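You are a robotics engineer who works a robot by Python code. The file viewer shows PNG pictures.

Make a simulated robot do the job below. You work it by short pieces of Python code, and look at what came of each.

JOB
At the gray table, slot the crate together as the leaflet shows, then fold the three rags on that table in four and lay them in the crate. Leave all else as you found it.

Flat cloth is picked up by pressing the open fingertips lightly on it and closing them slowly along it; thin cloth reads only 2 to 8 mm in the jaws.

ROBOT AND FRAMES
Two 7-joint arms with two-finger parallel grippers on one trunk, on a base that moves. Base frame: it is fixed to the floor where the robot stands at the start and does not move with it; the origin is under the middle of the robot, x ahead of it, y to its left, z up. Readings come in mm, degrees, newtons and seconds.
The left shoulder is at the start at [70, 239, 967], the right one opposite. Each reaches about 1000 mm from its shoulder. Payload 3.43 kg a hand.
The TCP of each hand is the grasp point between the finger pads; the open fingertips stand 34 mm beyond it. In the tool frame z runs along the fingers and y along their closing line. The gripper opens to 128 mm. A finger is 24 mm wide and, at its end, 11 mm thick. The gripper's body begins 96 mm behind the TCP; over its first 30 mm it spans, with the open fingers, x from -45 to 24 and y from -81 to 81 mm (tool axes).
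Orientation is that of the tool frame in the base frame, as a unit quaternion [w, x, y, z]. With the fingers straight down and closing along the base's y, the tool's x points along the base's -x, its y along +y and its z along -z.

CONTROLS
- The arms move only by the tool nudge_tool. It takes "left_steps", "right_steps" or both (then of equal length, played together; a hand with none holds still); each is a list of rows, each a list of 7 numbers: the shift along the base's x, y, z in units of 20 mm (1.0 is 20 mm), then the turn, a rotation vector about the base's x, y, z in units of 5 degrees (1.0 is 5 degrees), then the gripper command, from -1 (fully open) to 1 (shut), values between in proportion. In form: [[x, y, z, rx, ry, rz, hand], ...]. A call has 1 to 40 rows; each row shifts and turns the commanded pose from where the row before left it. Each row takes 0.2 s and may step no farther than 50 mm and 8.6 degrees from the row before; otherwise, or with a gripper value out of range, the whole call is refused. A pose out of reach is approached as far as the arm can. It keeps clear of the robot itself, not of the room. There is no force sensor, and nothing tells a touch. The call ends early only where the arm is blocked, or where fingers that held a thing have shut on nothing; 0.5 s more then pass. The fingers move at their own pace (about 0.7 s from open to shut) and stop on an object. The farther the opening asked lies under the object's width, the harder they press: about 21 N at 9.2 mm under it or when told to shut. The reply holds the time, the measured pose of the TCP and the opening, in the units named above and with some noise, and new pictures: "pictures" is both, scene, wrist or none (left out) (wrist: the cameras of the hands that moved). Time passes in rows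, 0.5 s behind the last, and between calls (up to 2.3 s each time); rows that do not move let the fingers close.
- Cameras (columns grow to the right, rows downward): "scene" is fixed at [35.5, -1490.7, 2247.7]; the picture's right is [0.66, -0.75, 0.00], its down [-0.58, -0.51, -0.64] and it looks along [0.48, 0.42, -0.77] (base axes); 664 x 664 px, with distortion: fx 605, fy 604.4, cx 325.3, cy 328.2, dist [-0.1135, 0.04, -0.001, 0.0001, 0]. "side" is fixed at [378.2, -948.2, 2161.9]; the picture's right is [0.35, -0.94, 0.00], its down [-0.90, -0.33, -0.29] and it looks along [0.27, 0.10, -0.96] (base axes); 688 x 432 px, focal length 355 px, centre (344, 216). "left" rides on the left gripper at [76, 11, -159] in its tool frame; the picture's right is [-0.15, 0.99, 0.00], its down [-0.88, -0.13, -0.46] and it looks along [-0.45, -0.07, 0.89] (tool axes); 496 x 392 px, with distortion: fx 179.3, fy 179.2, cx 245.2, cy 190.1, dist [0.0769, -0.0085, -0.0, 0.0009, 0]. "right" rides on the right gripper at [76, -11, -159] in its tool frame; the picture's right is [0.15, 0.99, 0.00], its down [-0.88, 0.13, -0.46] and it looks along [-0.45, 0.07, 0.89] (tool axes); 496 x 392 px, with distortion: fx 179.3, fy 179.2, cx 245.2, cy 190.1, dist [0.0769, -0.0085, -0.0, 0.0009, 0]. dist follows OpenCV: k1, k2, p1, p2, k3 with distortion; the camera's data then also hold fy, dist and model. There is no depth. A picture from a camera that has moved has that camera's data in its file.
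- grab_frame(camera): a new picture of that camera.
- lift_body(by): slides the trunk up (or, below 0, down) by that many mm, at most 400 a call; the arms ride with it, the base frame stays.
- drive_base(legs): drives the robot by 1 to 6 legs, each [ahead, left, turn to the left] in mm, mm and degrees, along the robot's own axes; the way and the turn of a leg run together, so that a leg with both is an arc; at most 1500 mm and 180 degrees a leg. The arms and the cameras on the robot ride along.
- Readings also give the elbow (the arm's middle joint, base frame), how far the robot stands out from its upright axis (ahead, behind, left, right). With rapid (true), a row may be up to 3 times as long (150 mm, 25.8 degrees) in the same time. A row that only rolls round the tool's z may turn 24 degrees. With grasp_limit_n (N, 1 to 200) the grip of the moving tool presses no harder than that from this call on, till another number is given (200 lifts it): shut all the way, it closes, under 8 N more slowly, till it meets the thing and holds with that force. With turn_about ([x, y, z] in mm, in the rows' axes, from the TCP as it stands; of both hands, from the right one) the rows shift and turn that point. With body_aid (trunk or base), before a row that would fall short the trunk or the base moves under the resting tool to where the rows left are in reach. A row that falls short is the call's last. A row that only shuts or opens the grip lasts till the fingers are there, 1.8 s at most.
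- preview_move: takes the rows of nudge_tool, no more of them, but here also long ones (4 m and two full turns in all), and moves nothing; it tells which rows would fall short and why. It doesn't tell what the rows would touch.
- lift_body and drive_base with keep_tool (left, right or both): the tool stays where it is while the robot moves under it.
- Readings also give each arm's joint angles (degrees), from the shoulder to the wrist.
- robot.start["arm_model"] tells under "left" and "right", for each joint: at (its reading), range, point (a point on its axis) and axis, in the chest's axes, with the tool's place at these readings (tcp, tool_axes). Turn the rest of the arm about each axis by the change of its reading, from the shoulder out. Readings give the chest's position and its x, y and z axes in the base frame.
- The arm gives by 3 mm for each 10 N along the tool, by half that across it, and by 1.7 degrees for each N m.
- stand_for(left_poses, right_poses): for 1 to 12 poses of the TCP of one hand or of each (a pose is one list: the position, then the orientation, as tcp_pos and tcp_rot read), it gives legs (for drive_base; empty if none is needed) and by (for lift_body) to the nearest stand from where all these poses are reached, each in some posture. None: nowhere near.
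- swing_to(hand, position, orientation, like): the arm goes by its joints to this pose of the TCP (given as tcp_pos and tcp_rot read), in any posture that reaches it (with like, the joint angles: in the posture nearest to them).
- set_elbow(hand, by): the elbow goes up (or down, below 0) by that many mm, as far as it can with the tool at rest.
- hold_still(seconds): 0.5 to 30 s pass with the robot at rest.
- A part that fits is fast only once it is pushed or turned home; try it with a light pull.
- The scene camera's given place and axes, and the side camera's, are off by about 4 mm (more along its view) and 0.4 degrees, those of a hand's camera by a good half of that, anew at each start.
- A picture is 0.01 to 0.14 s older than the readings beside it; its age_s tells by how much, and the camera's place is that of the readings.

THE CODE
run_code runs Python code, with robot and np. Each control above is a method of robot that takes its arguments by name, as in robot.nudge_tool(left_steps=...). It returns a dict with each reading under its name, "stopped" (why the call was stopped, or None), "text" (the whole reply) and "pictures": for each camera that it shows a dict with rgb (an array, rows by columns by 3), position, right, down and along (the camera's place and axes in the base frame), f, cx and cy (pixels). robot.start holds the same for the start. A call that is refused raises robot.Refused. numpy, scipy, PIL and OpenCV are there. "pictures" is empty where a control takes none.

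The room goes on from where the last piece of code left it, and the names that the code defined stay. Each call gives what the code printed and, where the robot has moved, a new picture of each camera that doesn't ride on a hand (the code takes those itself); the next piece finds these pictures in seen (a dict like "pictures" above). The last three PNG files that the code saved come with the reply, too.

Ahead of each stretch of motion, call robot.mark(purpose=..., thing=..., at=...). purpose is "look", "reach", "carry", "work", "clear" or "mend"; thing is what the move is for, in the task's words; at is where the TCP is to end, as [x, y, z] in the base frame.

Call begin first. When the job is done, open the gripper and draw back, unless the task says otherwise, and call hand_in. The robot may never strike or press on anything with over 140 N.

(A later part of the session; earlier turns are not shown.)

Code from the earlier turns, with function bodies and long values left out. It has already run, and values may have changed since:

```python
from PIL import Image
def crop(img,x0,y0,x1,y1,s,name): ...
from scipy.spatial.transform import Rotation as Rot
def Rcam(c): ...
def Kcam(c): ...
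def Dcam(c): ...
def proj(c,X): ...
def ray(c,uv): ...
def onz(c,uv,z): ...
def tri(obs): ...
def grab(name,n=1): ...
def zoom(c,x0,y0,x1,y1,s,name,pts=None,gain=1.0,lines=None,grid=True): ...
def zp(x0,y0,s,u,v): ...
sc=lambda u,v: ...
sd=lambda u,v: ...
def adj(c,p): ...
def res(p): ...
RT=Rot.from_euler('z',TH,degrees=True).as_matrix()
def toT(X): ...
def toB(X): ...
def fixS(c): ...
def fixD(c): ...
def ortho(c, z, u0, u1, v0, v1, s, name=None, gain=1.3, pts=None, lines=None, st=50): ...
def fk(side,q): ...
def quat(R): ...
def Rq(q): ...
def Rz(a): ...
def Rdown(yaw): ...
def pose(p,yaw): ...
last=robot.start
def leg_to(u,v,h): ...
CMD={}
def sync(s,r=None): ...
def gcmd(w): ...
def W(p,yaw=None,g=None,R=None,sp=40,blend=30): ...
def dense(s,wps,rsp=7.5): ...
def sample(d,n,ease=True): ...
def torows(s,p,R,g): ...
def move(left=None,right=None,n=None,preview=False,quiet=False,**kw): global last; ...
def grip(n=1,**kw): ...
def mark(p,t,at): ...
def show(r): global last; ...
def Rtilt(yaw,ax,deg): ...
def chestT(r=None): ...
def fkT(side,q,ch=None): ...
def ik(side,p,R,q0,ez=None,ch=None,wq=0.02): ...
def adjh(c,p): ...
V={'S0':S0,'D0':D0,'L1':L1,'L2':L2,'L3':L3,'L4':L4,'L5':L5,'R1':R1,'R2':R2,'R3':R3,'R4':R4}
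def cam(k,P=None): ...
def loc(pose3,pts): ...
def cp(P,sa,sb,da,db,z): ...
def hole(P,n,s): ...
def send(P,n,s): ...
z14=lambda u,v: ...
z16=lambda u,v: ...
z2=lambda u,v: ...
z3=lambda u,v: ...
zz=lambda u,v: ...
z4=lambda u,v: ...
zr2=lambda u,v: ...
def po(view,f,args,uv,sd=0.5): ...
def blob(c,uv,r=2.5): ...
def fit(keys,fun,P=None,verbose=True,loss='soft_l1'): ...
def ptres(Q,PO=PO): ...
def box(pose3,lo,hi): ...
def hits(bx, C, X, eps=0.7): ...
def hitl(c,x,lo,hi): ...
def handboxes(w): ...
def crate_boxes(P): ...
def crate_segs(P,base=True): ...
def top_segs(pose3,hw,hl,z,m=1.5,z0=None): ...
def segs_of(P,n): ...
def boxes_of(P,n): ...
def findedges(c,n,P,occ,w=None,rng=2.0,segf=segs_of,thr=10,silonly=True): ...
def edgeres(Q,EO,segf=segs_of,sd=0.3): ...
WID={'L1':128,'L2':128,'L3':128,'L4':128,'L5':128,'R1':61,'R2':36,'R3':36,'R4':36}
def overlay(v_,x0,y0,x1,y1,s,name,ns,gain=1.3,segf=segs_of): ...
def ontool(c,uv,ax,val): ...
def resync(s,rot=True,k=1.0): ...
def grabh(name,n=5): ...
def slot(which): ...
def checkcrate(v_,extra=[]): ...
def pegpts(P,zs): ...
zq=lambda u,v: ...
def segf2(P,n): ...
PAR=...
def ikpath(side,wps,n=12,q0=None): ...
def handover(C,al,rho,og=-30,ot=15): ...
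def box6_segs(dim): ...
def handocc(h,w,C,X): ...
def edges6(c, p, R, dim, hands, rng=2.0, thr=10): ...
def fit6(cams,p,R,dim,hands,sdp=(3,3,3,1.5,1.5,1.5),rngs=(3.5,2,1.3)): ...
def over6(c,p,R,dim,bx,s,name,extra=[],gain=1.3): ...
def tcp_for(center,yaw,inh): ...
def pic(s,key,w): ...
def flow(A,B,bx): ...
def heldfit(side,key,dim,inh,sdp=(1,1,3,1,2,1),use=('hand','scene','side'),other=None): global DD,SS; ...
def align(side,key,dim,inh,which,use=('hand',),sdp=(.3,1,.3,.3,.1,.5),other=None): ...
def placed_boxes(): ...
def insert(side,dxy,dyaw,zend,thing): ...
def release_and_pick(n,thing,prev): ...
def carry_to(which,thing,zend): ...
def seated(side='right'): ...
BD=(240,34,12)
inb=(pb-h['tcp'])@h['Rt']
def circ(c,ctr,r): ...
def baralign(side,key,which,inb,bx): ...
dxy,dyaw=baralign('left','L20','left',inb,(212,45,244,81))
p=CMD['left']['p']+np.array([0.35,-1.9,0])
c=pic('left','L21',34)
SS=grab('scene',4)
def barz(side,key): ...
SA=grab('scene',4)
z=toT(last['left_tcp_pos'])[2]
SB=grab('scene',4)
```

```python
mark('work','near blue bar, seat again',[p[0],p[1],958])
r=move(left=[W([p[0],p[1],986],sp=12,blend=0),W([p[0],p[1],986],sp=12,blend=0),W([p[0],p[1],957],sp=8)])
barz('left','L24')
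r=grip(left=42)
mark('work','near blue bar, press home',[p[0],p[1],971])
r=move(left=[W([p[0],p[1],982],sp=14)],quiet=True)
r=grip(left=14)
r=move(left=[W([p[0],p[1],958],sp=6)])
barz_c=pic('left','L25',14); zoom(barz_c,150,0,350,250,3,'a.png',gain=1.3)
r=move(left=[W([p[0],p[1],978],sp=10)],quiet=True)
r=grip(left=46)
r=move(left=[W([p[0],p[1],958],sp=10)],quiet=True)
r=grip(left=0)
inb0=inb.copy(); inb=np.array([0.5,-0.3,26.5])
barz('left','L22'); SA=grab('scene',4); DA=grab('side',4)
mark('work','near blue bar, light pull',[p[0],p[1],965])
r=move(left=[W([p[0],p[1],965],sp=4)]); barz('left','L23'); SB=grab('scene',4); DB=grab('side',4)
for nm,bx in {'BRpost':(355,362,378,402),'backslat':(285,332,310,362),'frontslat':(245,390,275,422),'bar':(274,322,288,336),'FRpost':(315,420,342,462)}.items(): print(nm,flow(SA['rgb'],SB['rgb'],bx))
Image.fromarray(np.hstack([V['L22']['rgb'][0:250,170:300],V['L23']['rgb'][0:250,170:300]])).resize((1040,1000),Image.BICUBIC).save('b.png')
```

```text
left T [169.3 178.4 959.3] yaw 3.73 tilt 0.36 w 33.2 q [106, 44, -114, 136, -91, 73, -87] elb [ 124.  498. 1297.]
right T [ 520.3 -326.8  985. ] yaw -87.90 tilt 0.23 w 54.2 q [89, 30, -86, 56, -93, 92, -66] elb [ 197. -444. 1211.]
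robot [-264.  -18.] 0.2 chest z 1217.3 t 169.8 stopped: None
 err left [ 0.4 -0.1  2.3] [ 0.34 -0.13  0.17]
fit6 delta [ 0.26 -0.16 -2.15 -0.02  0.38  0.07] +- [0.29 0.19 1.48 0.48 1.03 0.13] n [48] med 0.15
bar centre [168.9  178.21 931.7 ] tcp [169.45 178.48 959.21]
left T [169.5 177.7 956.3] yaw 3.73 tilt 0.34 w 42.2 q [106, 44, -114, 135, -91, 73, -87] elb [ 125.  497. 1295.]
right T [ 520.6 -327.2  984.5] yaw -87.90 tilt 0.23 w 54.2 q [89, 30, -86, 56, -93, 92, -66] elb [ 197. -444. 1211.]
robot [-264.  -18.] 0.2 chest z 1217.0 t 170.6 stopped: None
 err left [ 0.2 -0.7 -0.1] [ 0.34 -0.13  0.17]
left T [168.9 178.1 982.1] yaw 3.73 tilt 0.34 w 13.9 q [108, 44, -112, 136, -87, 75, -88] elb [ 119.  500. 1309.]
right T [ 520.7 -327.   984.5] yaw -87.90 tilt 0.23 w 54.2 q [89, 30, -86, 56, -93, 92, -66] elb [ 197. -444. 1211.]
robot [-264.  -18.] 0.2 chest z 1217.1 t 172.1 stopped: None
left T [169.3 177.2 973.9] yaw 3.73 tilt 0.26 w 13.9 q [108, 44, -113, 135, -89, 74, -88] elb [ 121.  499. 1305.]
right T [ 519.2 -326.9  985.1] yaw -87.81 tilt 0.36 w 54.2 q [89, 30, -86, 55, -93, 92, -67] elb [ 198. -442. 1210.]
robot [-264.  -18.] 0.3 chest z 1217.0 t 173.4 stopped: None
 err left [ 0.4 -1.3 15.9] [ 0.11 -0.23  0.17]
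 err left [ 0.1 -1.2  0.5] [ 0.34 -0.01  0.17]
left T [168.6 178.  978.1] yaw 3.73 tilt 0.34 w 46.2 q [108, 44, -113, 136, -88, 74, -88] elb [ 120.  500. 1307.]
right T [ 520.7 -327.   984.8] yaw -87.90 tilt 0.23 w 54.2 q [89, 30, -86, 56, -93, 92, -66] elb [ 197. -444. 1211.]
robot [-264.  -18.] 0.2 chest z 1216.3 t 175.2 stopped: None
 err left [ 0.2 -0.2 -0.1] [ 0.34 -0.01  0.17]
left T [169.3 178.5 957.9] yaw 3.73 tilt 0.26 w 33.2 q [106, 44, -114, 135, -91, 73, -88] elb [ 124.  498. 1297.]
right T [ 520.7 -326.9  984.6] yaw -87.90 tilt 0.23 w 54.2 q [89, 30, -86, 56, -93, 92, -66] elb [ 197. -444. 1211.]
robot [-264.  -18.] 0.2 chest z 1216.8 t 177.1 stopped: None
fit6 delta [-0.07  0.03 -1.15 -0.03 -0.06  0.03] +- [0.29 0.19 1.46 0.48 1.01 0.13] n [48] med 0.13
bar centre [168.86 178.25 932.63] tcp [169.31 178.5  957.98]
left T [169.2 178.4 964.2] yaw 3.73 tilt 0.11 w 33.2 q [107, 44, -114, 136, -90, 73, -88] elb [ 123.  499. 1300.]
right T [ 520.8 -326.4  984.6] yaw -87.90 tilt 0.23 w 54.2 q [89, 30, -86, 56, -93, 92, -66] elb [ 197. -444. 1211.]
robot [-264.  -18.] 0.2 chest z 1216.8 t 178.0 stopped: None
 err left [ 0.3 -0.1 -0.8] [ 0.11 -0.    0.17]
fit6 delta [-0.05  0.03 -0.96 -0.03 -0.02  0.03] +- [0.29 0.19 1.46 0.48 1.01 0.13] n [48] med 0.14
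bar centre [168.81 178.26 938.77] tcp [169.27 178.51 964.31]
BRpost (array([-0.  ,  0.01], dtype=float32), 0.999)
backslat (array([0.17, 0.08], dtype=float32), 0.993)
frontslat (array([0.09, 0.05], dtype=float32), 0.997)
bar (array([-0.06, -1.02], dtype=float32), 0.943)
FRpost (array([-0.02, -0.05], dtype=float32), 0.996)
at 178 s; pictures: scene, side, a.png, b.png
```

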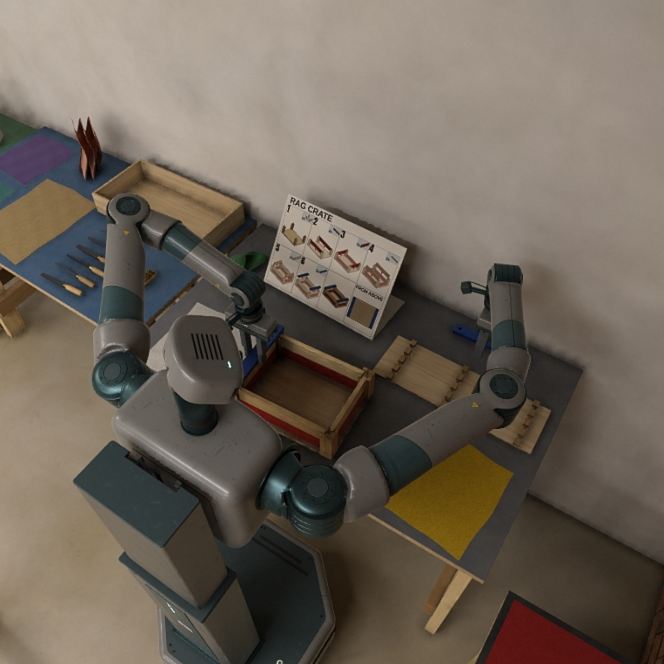

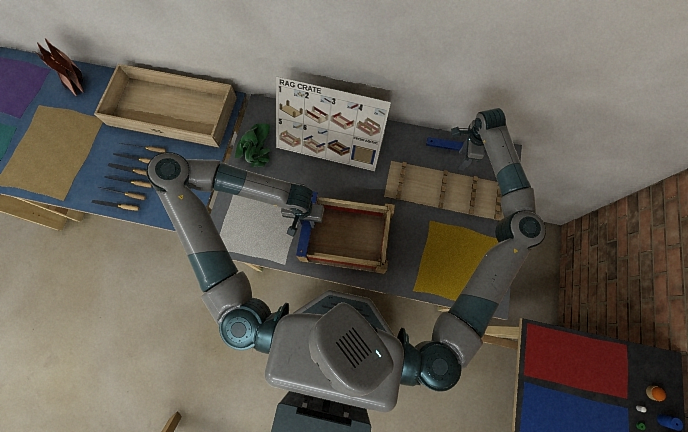

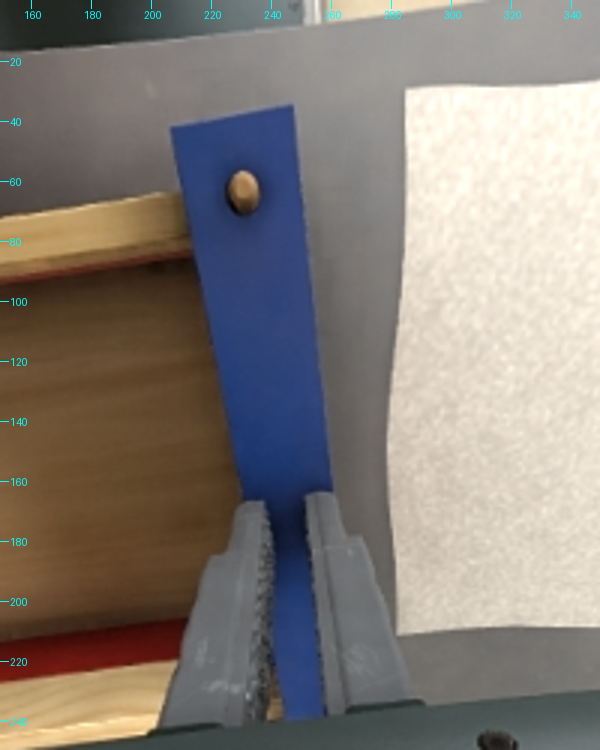

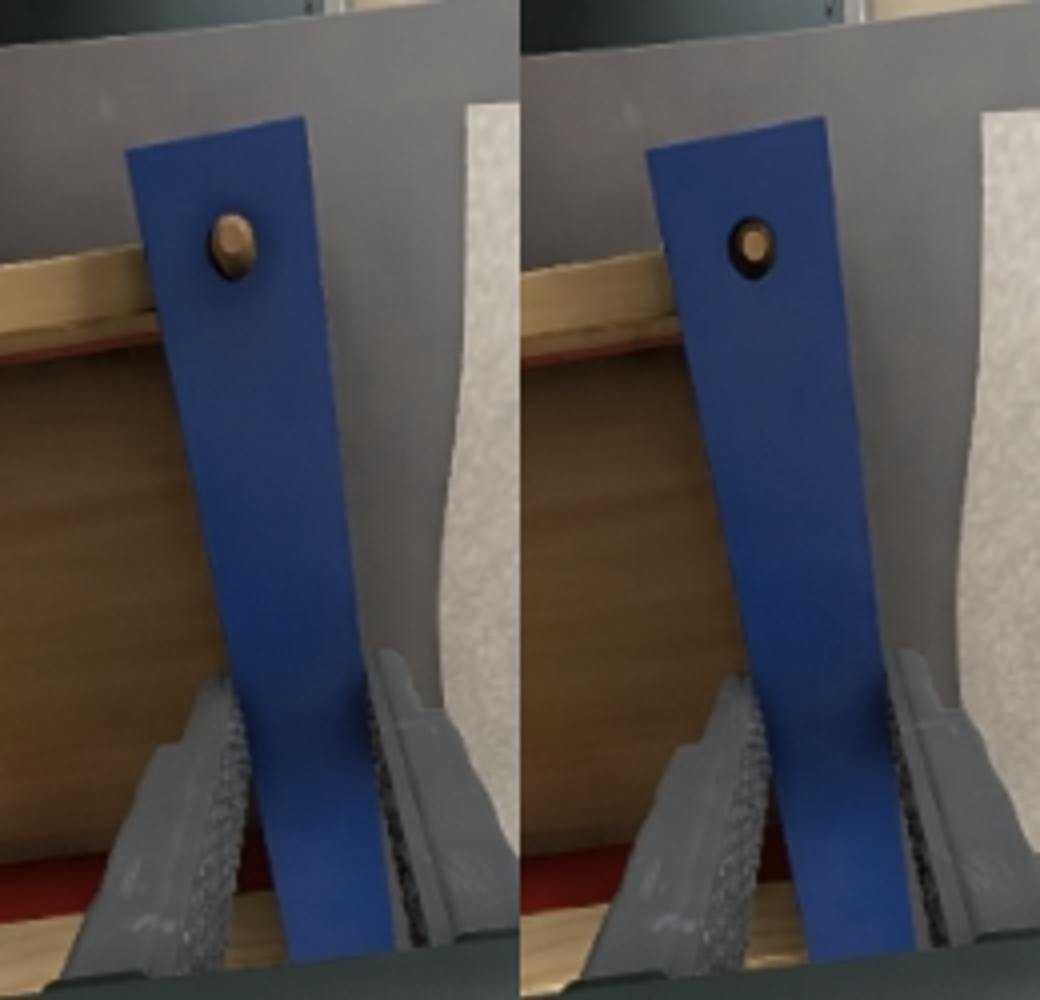

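```python
r=move(left=[W([p[0],p[1],956.5],sp=6)],quiet=True)
mark('clear','near blue bar',[150,230,1060])
r=grip(left=56)
r=move(left=[W([p[0],p[1],1020],sp=30,blend=20),W([150,230,1060],0)],quiet=True)
pic('left','L26',56)
b=PAR['bar2']; mark('reach','far blue bar',[b[0],b[1],857.5])
r=robot.drive_base(legs=[[122,0,0]]); show(r)
c=pic('right','R21',54); zoom(c,130,0,380,250,3,'a.png',gain=1.3); zoom(cam('L26'),0,0,300,250,3,'b.png',gain=1.3)
q=blob(V['R21'],proj(c,toB(hole(PAR,'bar2',1)))[0],4); print(toT(onz(c,q,834)),hole(PAR,'bar2',1))
E=[('R21','bar2',findedges(c,'bar2',PAR,[],54,rng=2.5))]
Q=fit(['bar2'],lambda Q:np.r_[edgeres(Q,E),ptres(Q,[('R21',hole,('bar2',1),q,0.1)])],loss='cauchy')
```

```text
err left [ 0.7 -0.1  1.2] [0.23 0.11 0.17]
left T [169.1 177.1 956.6] yaw 3.73 tilt 0.32 w 56.1 q [106, 44, -114, 135, -91, 73, -87] elb [ 125.  497. 1295.]
right T [ 520.8 -327.2  984.1] yaw -87.90 tilt 0.23 w 54.2 q [89, 30, -86, 56, -93, 92, -66] elb [ 197. -444. 1211.]
robot [-264.  -18.] 0.2 chest z 1216.7 t 179.3 stopped: None
 err left [-0.2 -0.2  0. ] [-0.01 -0.11 -0.05]
left T [ 273.   228.3 1058.8] yaw -0.06 tilt 0.00 w 56.1 q [118, 54, -108, 138, -76, 82, -100] elb [ 174.  551. 1338.]
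right T [ 642.4 -327.3  983.3] yaw -87.97 tilt 0.11 w 54.2 q [89, 30, -86, 55, -93, 92, -67] elb [ 318. -443. 1211.]
robot [-140.  -21.] 0.0 chest z 1216.8 t 183.2 stopped: None
[[ 648.60292025 -224.76737604  834.        ]] [ 648.17844052 -224.92882893  833.9869765 ]
bar2 [ 652.01 -327.67    1.93] +- [0.15 0.1  0.1 ]
cost 2.2 n 51
at 183 s; pictures: scene, side, a.png, b.png
```

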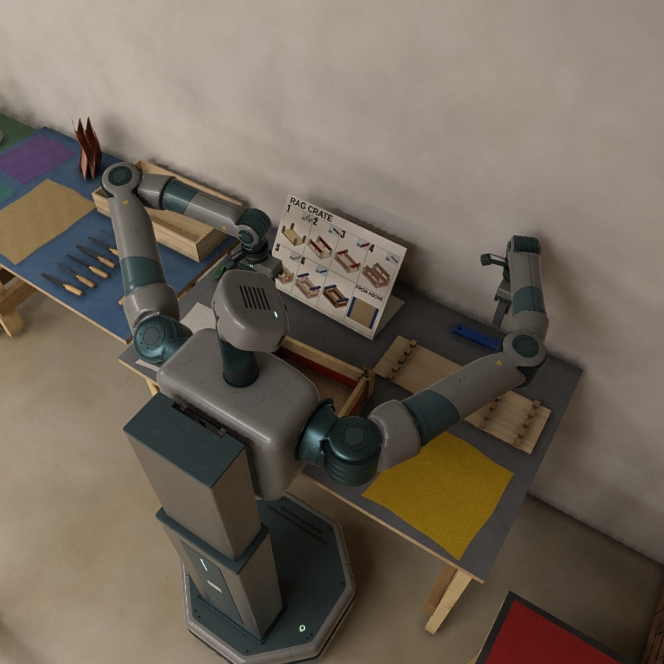

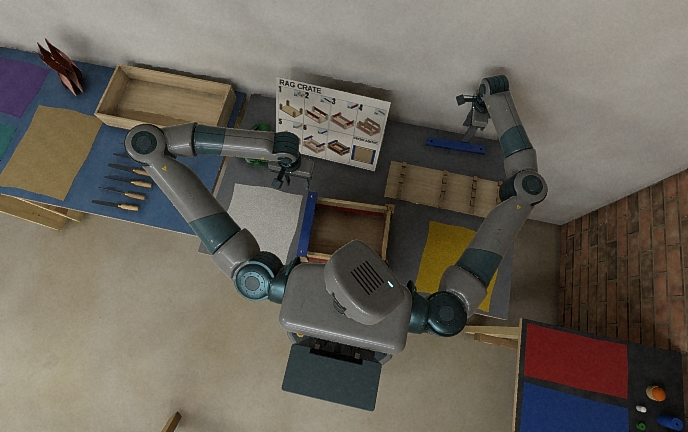

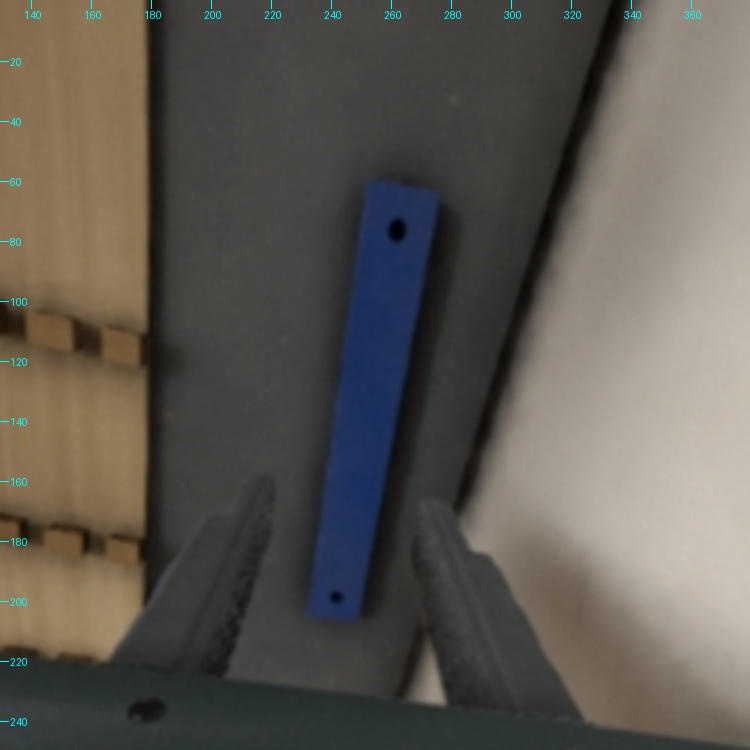

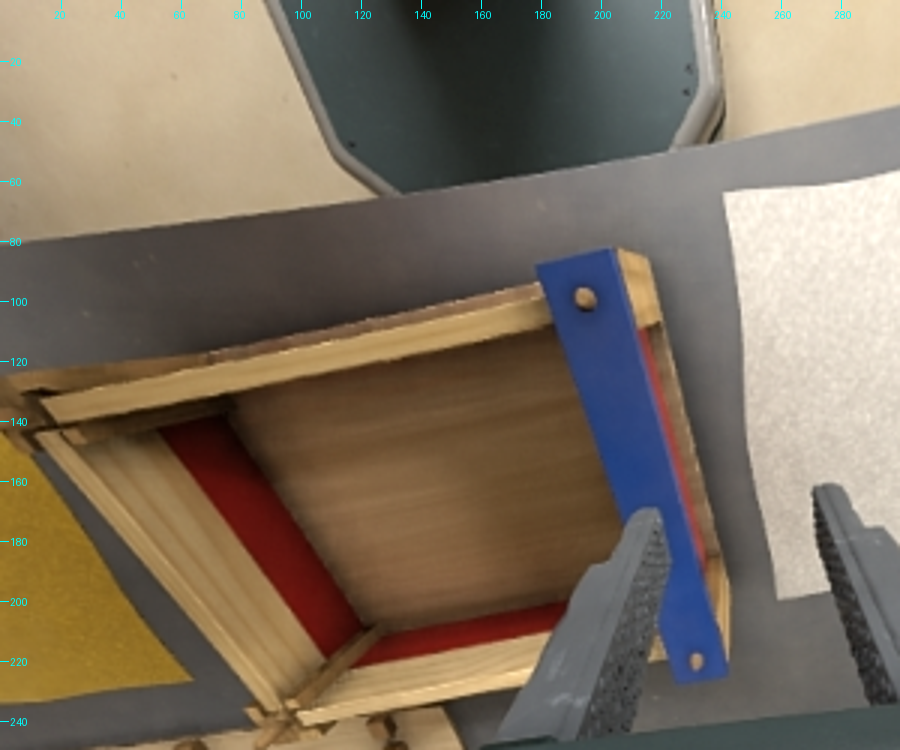

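```python
S_=cam('S0'); D_=cam('D0')
zoom(S_,510,470,664,600,6,'a.png',gain=1.8); zoom(D_,505,190,600,250,8,'b.png',gain=1.8)
print(toT(onz(S_,[[532,494],[590,526],[650,560]],0)).round())
print(toT(onz(D_,[[519,217],[540,220],[559,224]],0)).round())
print(toT(onz(cam('R1'),[zz(616,75),zz(700,88),zz(785,99)],0)).round())
print(toT(onz(cam('R21'),[zp(130,0,3,603,0),zp(130,0,3,520,290),zp(130,0,3,400,690)],822)).round())
print(toT(onz(cam('R21'),[zp(130,0,3,620,0),zp(130,0,3,532,290),zp(130,0,3,410,690)],822)).round())
```

```text
[[  734.  -675.     0.]
 [  729.  -922.     0.]
 [  721. -1168.     0.]]
[[  724.  -978.     0.]
 [  732. -1110.     0.]
 [  731. -1229.     0.]]
[[  725.  -785.     0.]
 [  727. -1009.     0.]
 [  730. -1234.     0.]]
[[ 715. -134.  822.]
 [ 718. -237.  822.]
 [ 719. -508.  822.]]
[[ 722. -133.  822.]
 [ 724. -236.  822.]
 [ 726. -507.  822.]]
at 183 s; pictures: a.png, b.png
```

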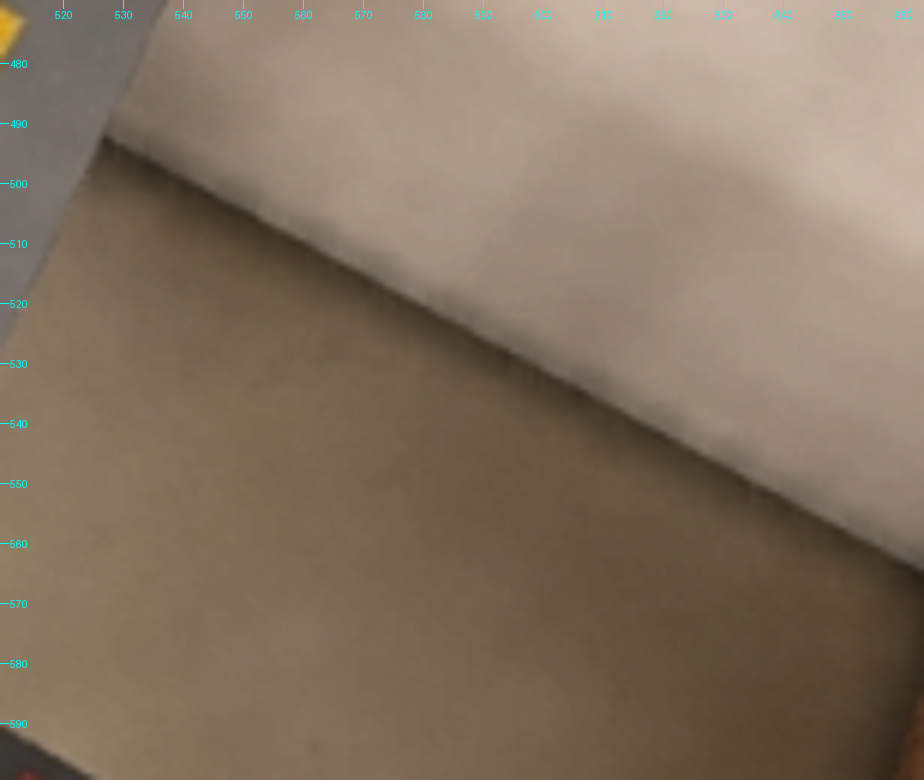

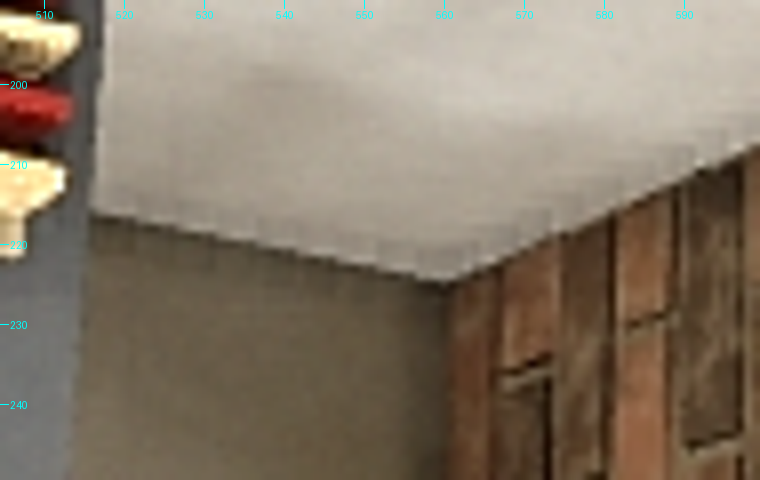

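```python
c=cam('R21'); print(ontool(c,[zz(108,500),zz(860,586),zz(198,432),zz(780,500)],0,24).round(1))
sync('right'); sync('left'); CMD['right']['g']=54.; resync('right'); resync('left')
g2=np.array([641.5,-328.0,857.6])
w=[W([641.5,-328,940],271.95,65,sp=25,blend=0),W([641.5,-328,875],sp=25,blend=0),W(g2,sp=12)]
r=move(right=w,preview=True)
if 'every row' in r['text']:
    r=move(right=w)
    c=pic('right','R22',65); zoom(c,130,0,380,250,3,'a.png',gain=1.6)
```

```text
[[  24.   -61.3 -118. ]
 [  24.    60.9 -118.9]
 [  24.   -61.  -100.4]
 [  24.    61.8  -99.8]]
resync right [-0.2  -0.01 -0.07] [-0.04 -0.01  0.01]
resync left [-0.05  0.07 -0.02] [-0.04  0.02  0.01]
7 rows: every row is in reach
left T [ 271.5  228.3 1059.5] yaw -0.06 tilt 0.11 w 56.1 q [118, 54, -108, 138, -76, 82, -100] elb [ 174.  551. 1338.]
right T [ 640.5 -329.2  858.5] yaw -87.97 tilt 0.11 w 66.0 q [79, 28, -87, 51, -96, 82, -69] elb [ 317. -431. 1146.]
robot [-140.  -21.] 0.0 chest z 1216.9 t 185.8 stopped: None
 err right [-1.  -1.2  0.9] [0.09 0.08 0.08]
at 186 s; pictures: scene, side, a.png
```

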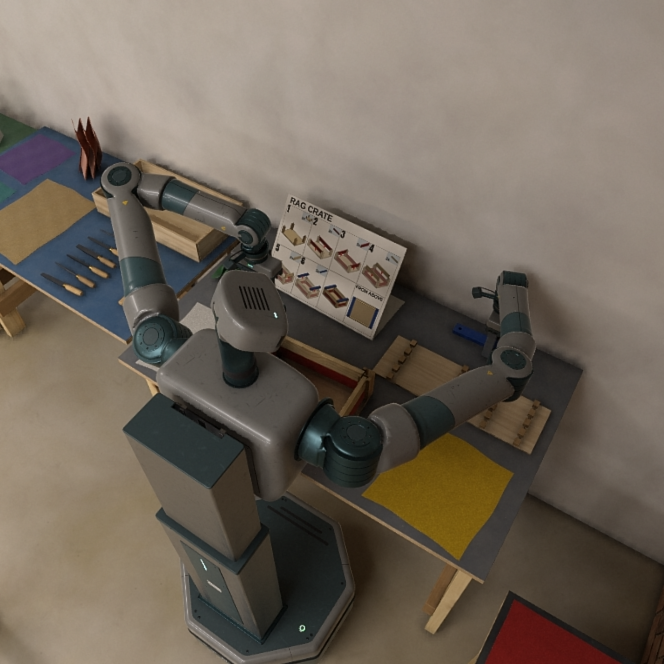

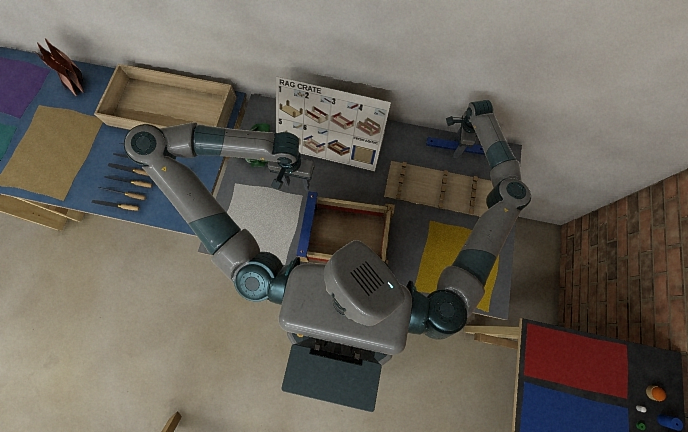

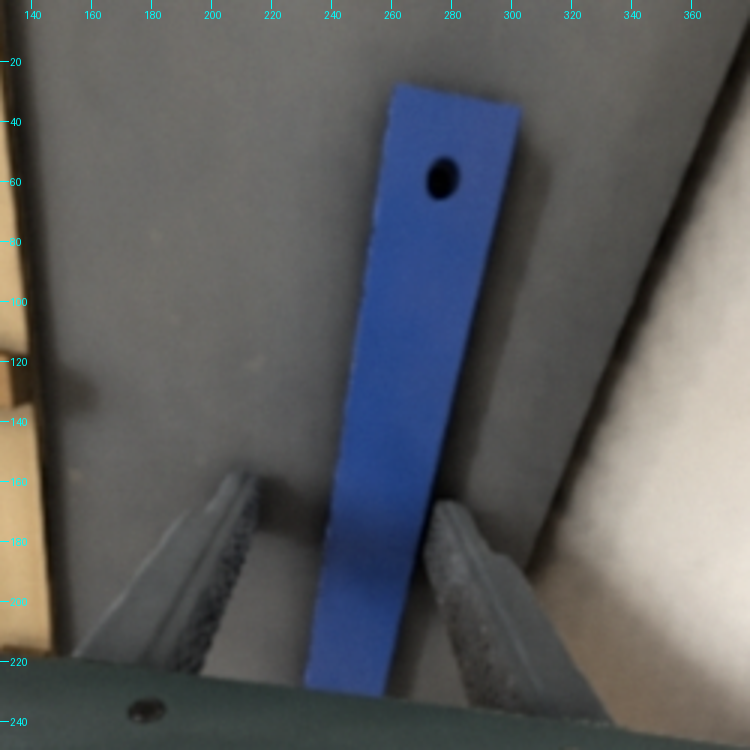

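```python
r=grip(right=0)
c=pic('right','R23',34); h=V['R23']; t0=toT(h['tcp'])
pb,Rb=fit6([c],toB([t0[0],-328,828.1]),h['Rt'],BD,[(h,34)],sdp=(2,2,.3,.3,.1,1),rngs=(2.5,1.3))
inb=(pb-h['tcp'])@h['Rt']; print('in hand',inb.round(2),np.degrees(Rot.from_matrix(h['Rt'].T@Rb).as_rotvec()).round(2))
if last['right_gripper_width']>30:
    CMD['right']['p']=CMD['right']['p']+np.array([-0.8,-0.9,0.6])
    s=slot('right'); ca=PAR['crate'][2]; t=tcp_for([*s,0],180+ca,inb*[1,0,0])
    mark('carry','far blue bar',[t[0],t[1],960])
    w=[W([635,-328,910],sp=22,blend=20),W([530,-300,1010],265,sp=32,blend=50),W([t[0],t[1],1020],180+ca,sp=32,blend=10),W([t[0],t[1],993],sp=18)]
    r=move(right=w,preview=True)
    if 'every row' in r['text']:
        r=move(right=w)
        c=pic('right','R24',34); zoom(c,150,0,350,250,4,'c.png',gain=1.3)
```

```text
left T [ 271.4  228.3 1059.5] yaw -0.06 tilt 0.11 w 56.1 q [118, 54, -108, 138, -76, 82, -100] elb [ 174.  551. 1338.]
right T [ 640.2 -328.9  858.4] yaw -87.97 tilt 0.26 w 33.2 q [79, 28, -87, 51, -96, 82, -69] elb [ 317. -431. 1146.]
robot [-140.  -21.] 0.0 chest z 1216.9 t 186.3 stopped: None
fit6 delta [ 0.2   0.31 -0.05 -0.01  0.    0.14] +- [0.1  0.18 0.3  0.3  0.1  0.13] n [46] med 0.14
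in hand [ 1.18  0.43 30.15] [-0.01  0.    0.14]
22 rows: right hand would fall short: row 20 (row 20: joint 4 at its end (1 is at the shoulder); short by 21.0 mm and 4.0 degrees; the last pose is in reach with the trunk moved by -100.0 mm; with body_aid the robot looks for a place from which the rows are in reach)
at 186 s; pictures: scene, side
```

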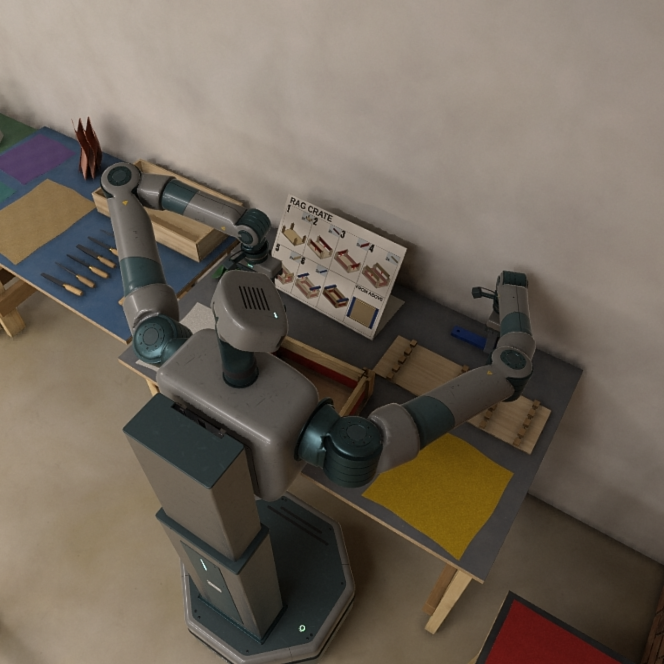

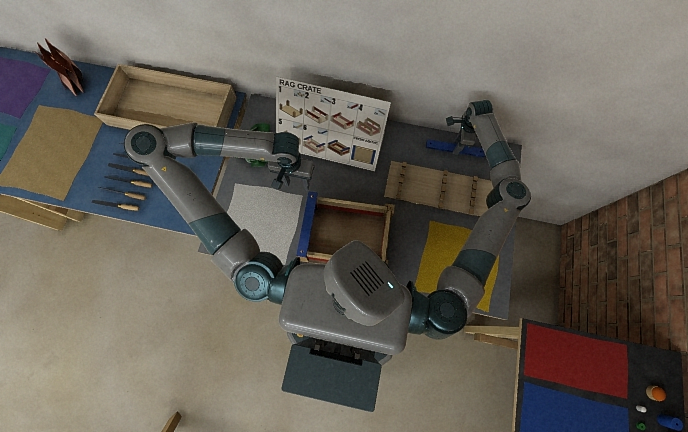

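```python
def chest_at(u,v,h=0,z=1217): 
    p=toB([u+3,v,0]); p[2]=z; return p,RT@Rz(h)
def seq(side,ps,ch,q0=None,pr=True):
    q=np.array(q0 if q0 is not None else last[side+'_joint angles'],float)
    for nm,p,R in ps:
        q,e,el=ik(side,np.array(p,float),R,q,ch=ch)
        if pr: print('  ',side,nm,q.round().astype(int).tolist(),'err',round(e,1),el.round())
    return q
ch=chest_at(-350,-310)
Rl=lambda yaw,t: Rtilt(yaw,[1,0,0],-t)   # t>0: fingers point toward -v
seq('right',[('lift',[420,-600,1010],Rdown(265)),('bar',[187,-107,1000],Rdown(184)),('bar',[187,-107,960],Rdown(184)),('pinch',[280,-405,858],Rdown(180)),('up',[280,-490,1020],Rdown(180)),('end',[280,-330,860],Rl(180,35))],ch)
seq('left',[('kept',[271,228,1060],Rdown(0)),('mid',[100,-150,1050],Rdown(0)),('pinch',[48,-390,858],Rdown(0)),('up',[48,-490,1020],Rdown(0)),('end',[48,-330,860],Rl(0,35)),('pinch2',[165,-420,858],Rdown(90)),('crate',[177,-30,1100],Rdown(30)),('crate',[177,100,870],Rdown(4))],ch)
```

```text
right lift [90, 30, -85, 58, -92, 94, -57] err 0.0 [ 109. -730. 1222.]
   right bar [88, -10, -84, 77, -93, 95, 83] err 0.0 [ 136. -440. 1206.]
   right bar [85, -10, -87, 77, -96, 93, 83] err 0.0 [ 135. -441. 1182.]
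   right pinch [78, 25, -90, 90, -101, 84, 66] err 0.0 [ 114. -697. 1133.]
   right up [90, 35, -84, 96, -89, 96, 61] err 0.0 [  89. -767. 1222.]
   right end [81, -4, -104, 65, -104, 107, 70] err 0.0 [ 139. -488. 1147.]
   left kept [112, 61, -112, 80, -79, 89, -163] err 0.0 [ -61.  293. 1293.]
   left mid [115, 39, -108, 129, -76, 76, -94] err 0.0 [  44.  176. 1358.]
   left pinch [92, 1, -112, 114, -98, 69, -65] err 0.0 [ 149.  -92. 1218.]
   left up [103, -9, -96, 102, -79, 80, -71] err 0.0 [ 128. -166. 1308.]
   left end [72, 33, -101, 131, -122, 50, -77] err 0.0 [  76.  140. 1097.]
   left pinch2 [79, 2, -96, 92, -101, 85, 1] err 0.0 [ 141.  -85. 1132.]
   left crate [94, 52, -76, 115, -80, 104, -86] err 0.0 [   8.  249. 1247.]
   left crate [75, 66, -89, 110, -100, 81, -132] err 0.0 [ -82.  309. 1165.]
at 186 s; pictures: none, as the robot has not moved
```

```python
print(toT(onz(cam('D0'),[[300,430],[400,430],[450,430],[500,430]],800)).round())
r=move(right=[W([638,-328,905],sp=22,blend=20),W([620,-300,1015],sp=30)],quiet=True)
leg=leg_to(-350,-310,0); print(leg)
r=robot.drive_base(legs=[leg],keep_tool='left'); show(r)
sync('right'); sync('left'); resync('right'); resync('left')
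if last['right_gripper_width']>30:
    w=[W([t[0],t[1],1020],180+ca,sp=36,blend=10),W([t[0],t[1],993],sp=18)]
    r=move(right=w,preview=True)
    if 'every row' in r['text']:
        r=move(right=w)
        c=pic('right','R24',34); zoom(c,150,0,350,250,4,'c.png',gain=1.3)
```

```text
[[-508.   48.  800.]
 [-437. -282.  800.]
 [-402. -448.  800.]
 [-366. -614.  800.]]
 err right [-0.2 -0.4  0. ] [0.01 0.16 0.08]
[-209.8110533971459, -288.57596559043685, 0.0]
left T [ 275.9  232.4 1058.5] yaw -0.29 tilt 0.16 w 56.1 q [112, 62, -111, 81, -80, 90, -163] elb [ -62.  301. 1291.]
right T [ 411.4 -586.1 1015.2] yaw -88.22 tilt 0.16 w 33.2 q [91, 31, -84, 63, -92, 95, -60] elb [ 105. -737. 1224.]
robot [-349. -305.] 0.0 chest z 1216.9 t 195.9 stopped: None
resync right [-0.16 -0.22 -0.03] [-0.07  0.08 -0.01]
resync left [ 0.06 -0.02 -0.06] [ 0.06  0.01 -0.02]
18 rows: every row is in reach
left T [ 275.9  232.2 1058.4] yaw -0.29 tilt 0.11 w 56.1 q [112, 62, -111, 81, -80, 90, -163] elb [ -61.  300. 1291.]
right T [ 184.6 -107.5  992.4] yaw -176.49 tilt 0.26 w 33.2 q [88, -9, -86, 80, -92, 94, 85] elb [ 140. -446. 1208.]
robot [-349. -305.] 0.0 chest z 1216.9 t 201.1 stopped: None
 err right [-0.6 -0.6 -0.6] [-0.23 -0.11 -0.06]
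at 201 s; pictures: scene, side, c.png
```

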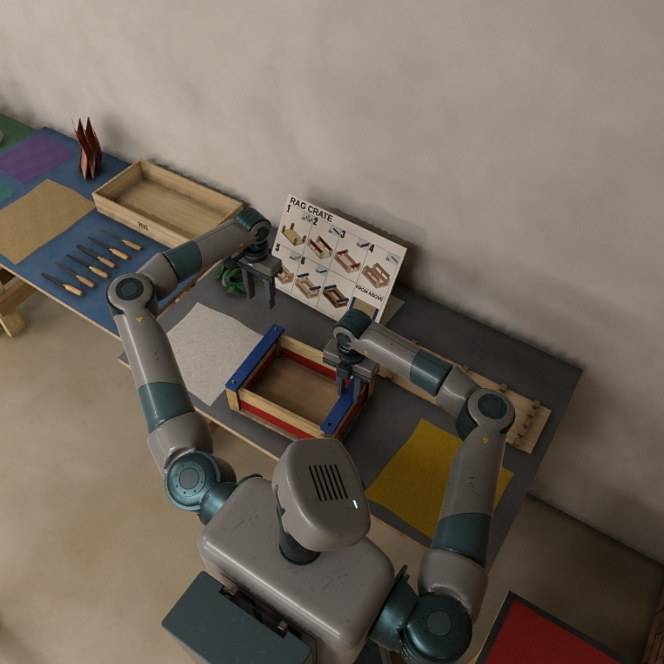

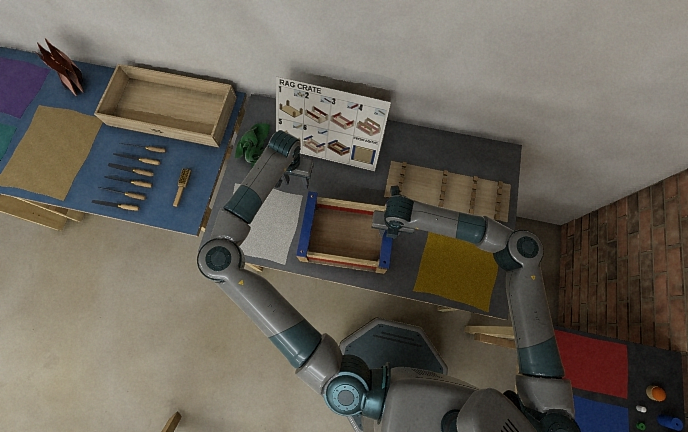

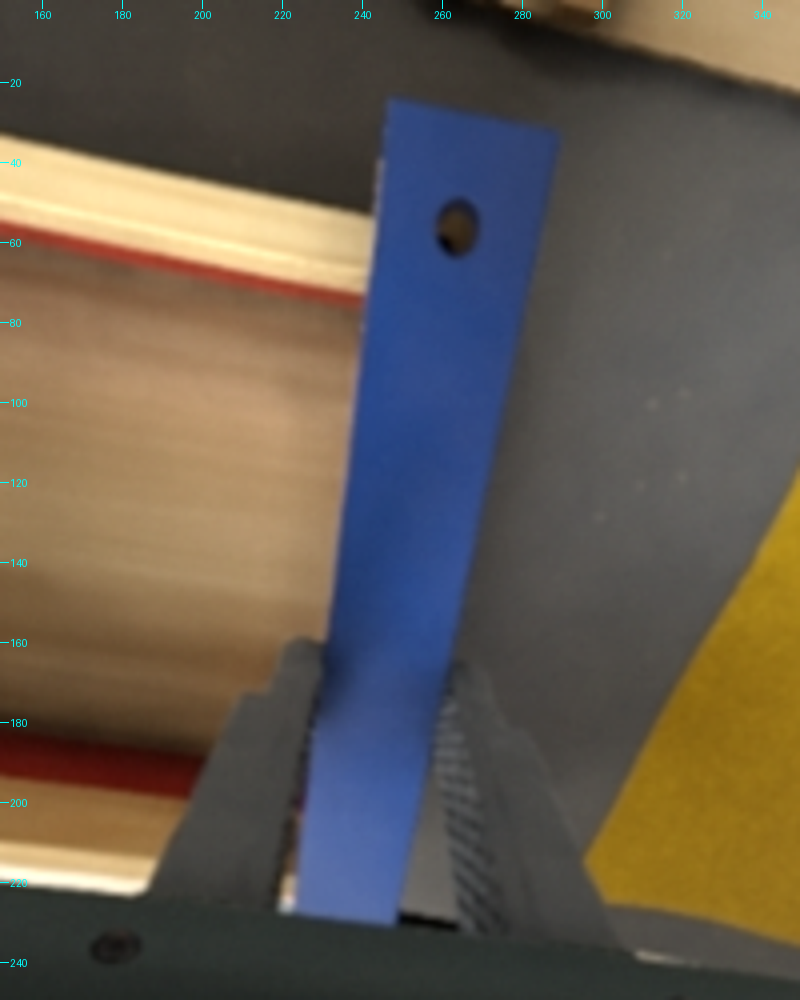

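```python
c=cam('R24'); h=V['R24']
pb,Rb=fit6([c],h['tcp']+h['Rt']@inb,h['Rt'],BD,[(h,34)],sdp=(2,2,3,.3,.5,1),rngs=(2.5,1.3)); pt=toT(pb); Rt=RT.T@Rb
yw=np.degrees(np.arctan2(Rt[1,0],Rt[0,0])); s=slot('right')
print('bar',pt.round(2),'yaw %.2f'%yw,'slot',s.round(2),PAR['crate'][2].round(2))
pg=loc(PAR['crate'],[103,-143,0])[0]; hl=toT(pb+Rb@[103,0,0]); print(pg,hl)
ls=[circ(c,[pg[0],pg[1],947.5],2.5),circ(c,hl+[0,0,6],5),circ(c,hl-[0,0,6],5)]
bx=(248,40,280,76)
zoom(c,*bx,16,'a.png',gain=2,grid=False); zoom(c,*bx,16,'b.png',gain=2,lines=ls)
Image.fromarray(np.hstack([np.array(Image.open('a.png')),np.array(Image.open('b.png'))])).save('a.png')
SS=grab('scene',4); SS['name']='scene'; DD=grab('side',4); DD['name']='side'; V['S6']=SS; V['D6']=DD; WID['S6']=None; WID['D6']=None
for k in('S6','D6'): Q=checkcrate(k,placed_boxes()+[box([*slot('left'),3.6],(-121,-18,925),(121,18,938)),box([*slot('right'),3.6],(-121,-60,925),(121,60,1300))])
```

```text
fit6 delta [ 0.49  0.25  2.32 -0.03 -0.02  0.18] +- [0.31 0.22 1.3  0.3  0.48 0.15] n [44] med 0.16
bar [ 187.51 -108.75  959.75] yaw 3.35 slot [ 186.37 -106.84] 3.56
[ 289.17458448 -100.43630696    0.        ] [ 290.33013952 -102.72496562  959.78756598]
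crate [177.77  36.11   4.05] +- [0.6  0.78 0.23]
cost 2.1 n 19
crate [177.06  35.36   3.32] +- [0.51 0.69 0.28]
cost 2.5 n 22
at 201 s; pictures: b.png, a.png
```

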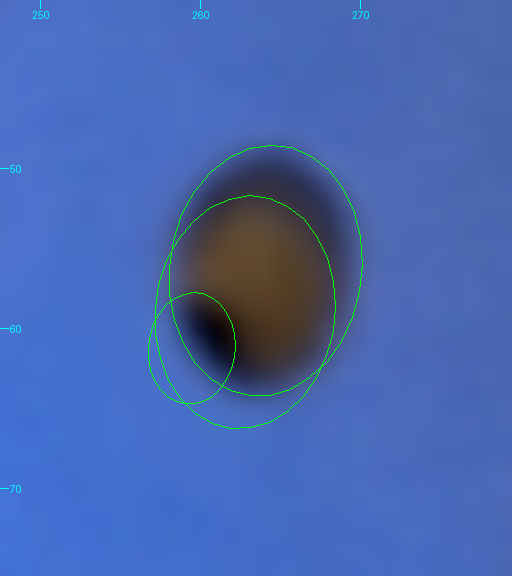

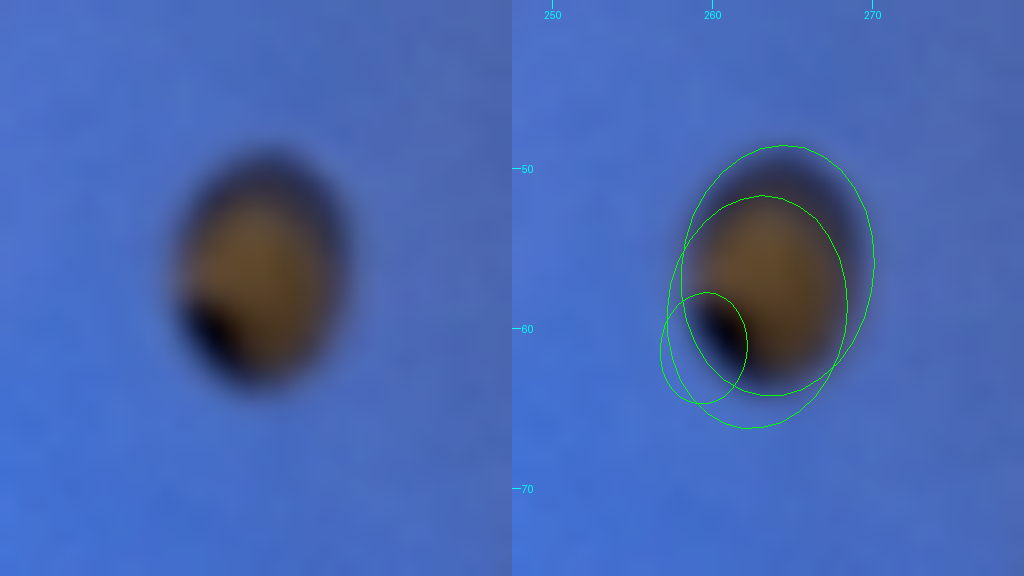

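```python
p=CMD['right']['p']+np.array([-1.4,1.9,0])
mark('work','far blue bar onto the right pegs',[p[0],p[1],963])
r=move(right=[W([p[0],p[1],990],R=Rz(0.25)@CMD['right']['R'],sp=5,blend=0),W([p[0],p[1],960],sp=7)])
barz('right','R25'); zoom(cam('R25'),150,0,350,250,3,'a.png',gain=1.3)
SS=grab('scene',4); SS['name']='scene'; zoom(SS,215,300,385,470,6,'b.png',gain=1.6)
```

```text
left T [ 275.3  232.1 1058.9] yaw -0.29 tilt 0.23 w 56.1 q [112, 62, -111, 81, -80, 90, -163] elb [ -61.  301. 1292.]
right T [ 183.2 -105.9  964.7] yaw -176.49 tilt 0.26 w 33.2 q [86, -9, -88, 80, -94, 92, 85] elb [ 139. -443. 1192.]
robot [-349. -305.] 0.0 chest z 1217.2 t 202.7 stopped: None
 err right [-0.6 -0.9  4.7] [-0.23 -0.11 -0.31]
fit6 delta [ 0.45  0.2   2.14 -0.03 -0.13  0.15] +- [0.36 0.23 1.72 0.48 1.19 0.16] n [46] med 0.12
bar centre [ 186.03 -107.03  932.39] tcp [ 184.27 -106.44  964.68]
at 203 s; pictures: scene, side, a.png, b.png
```

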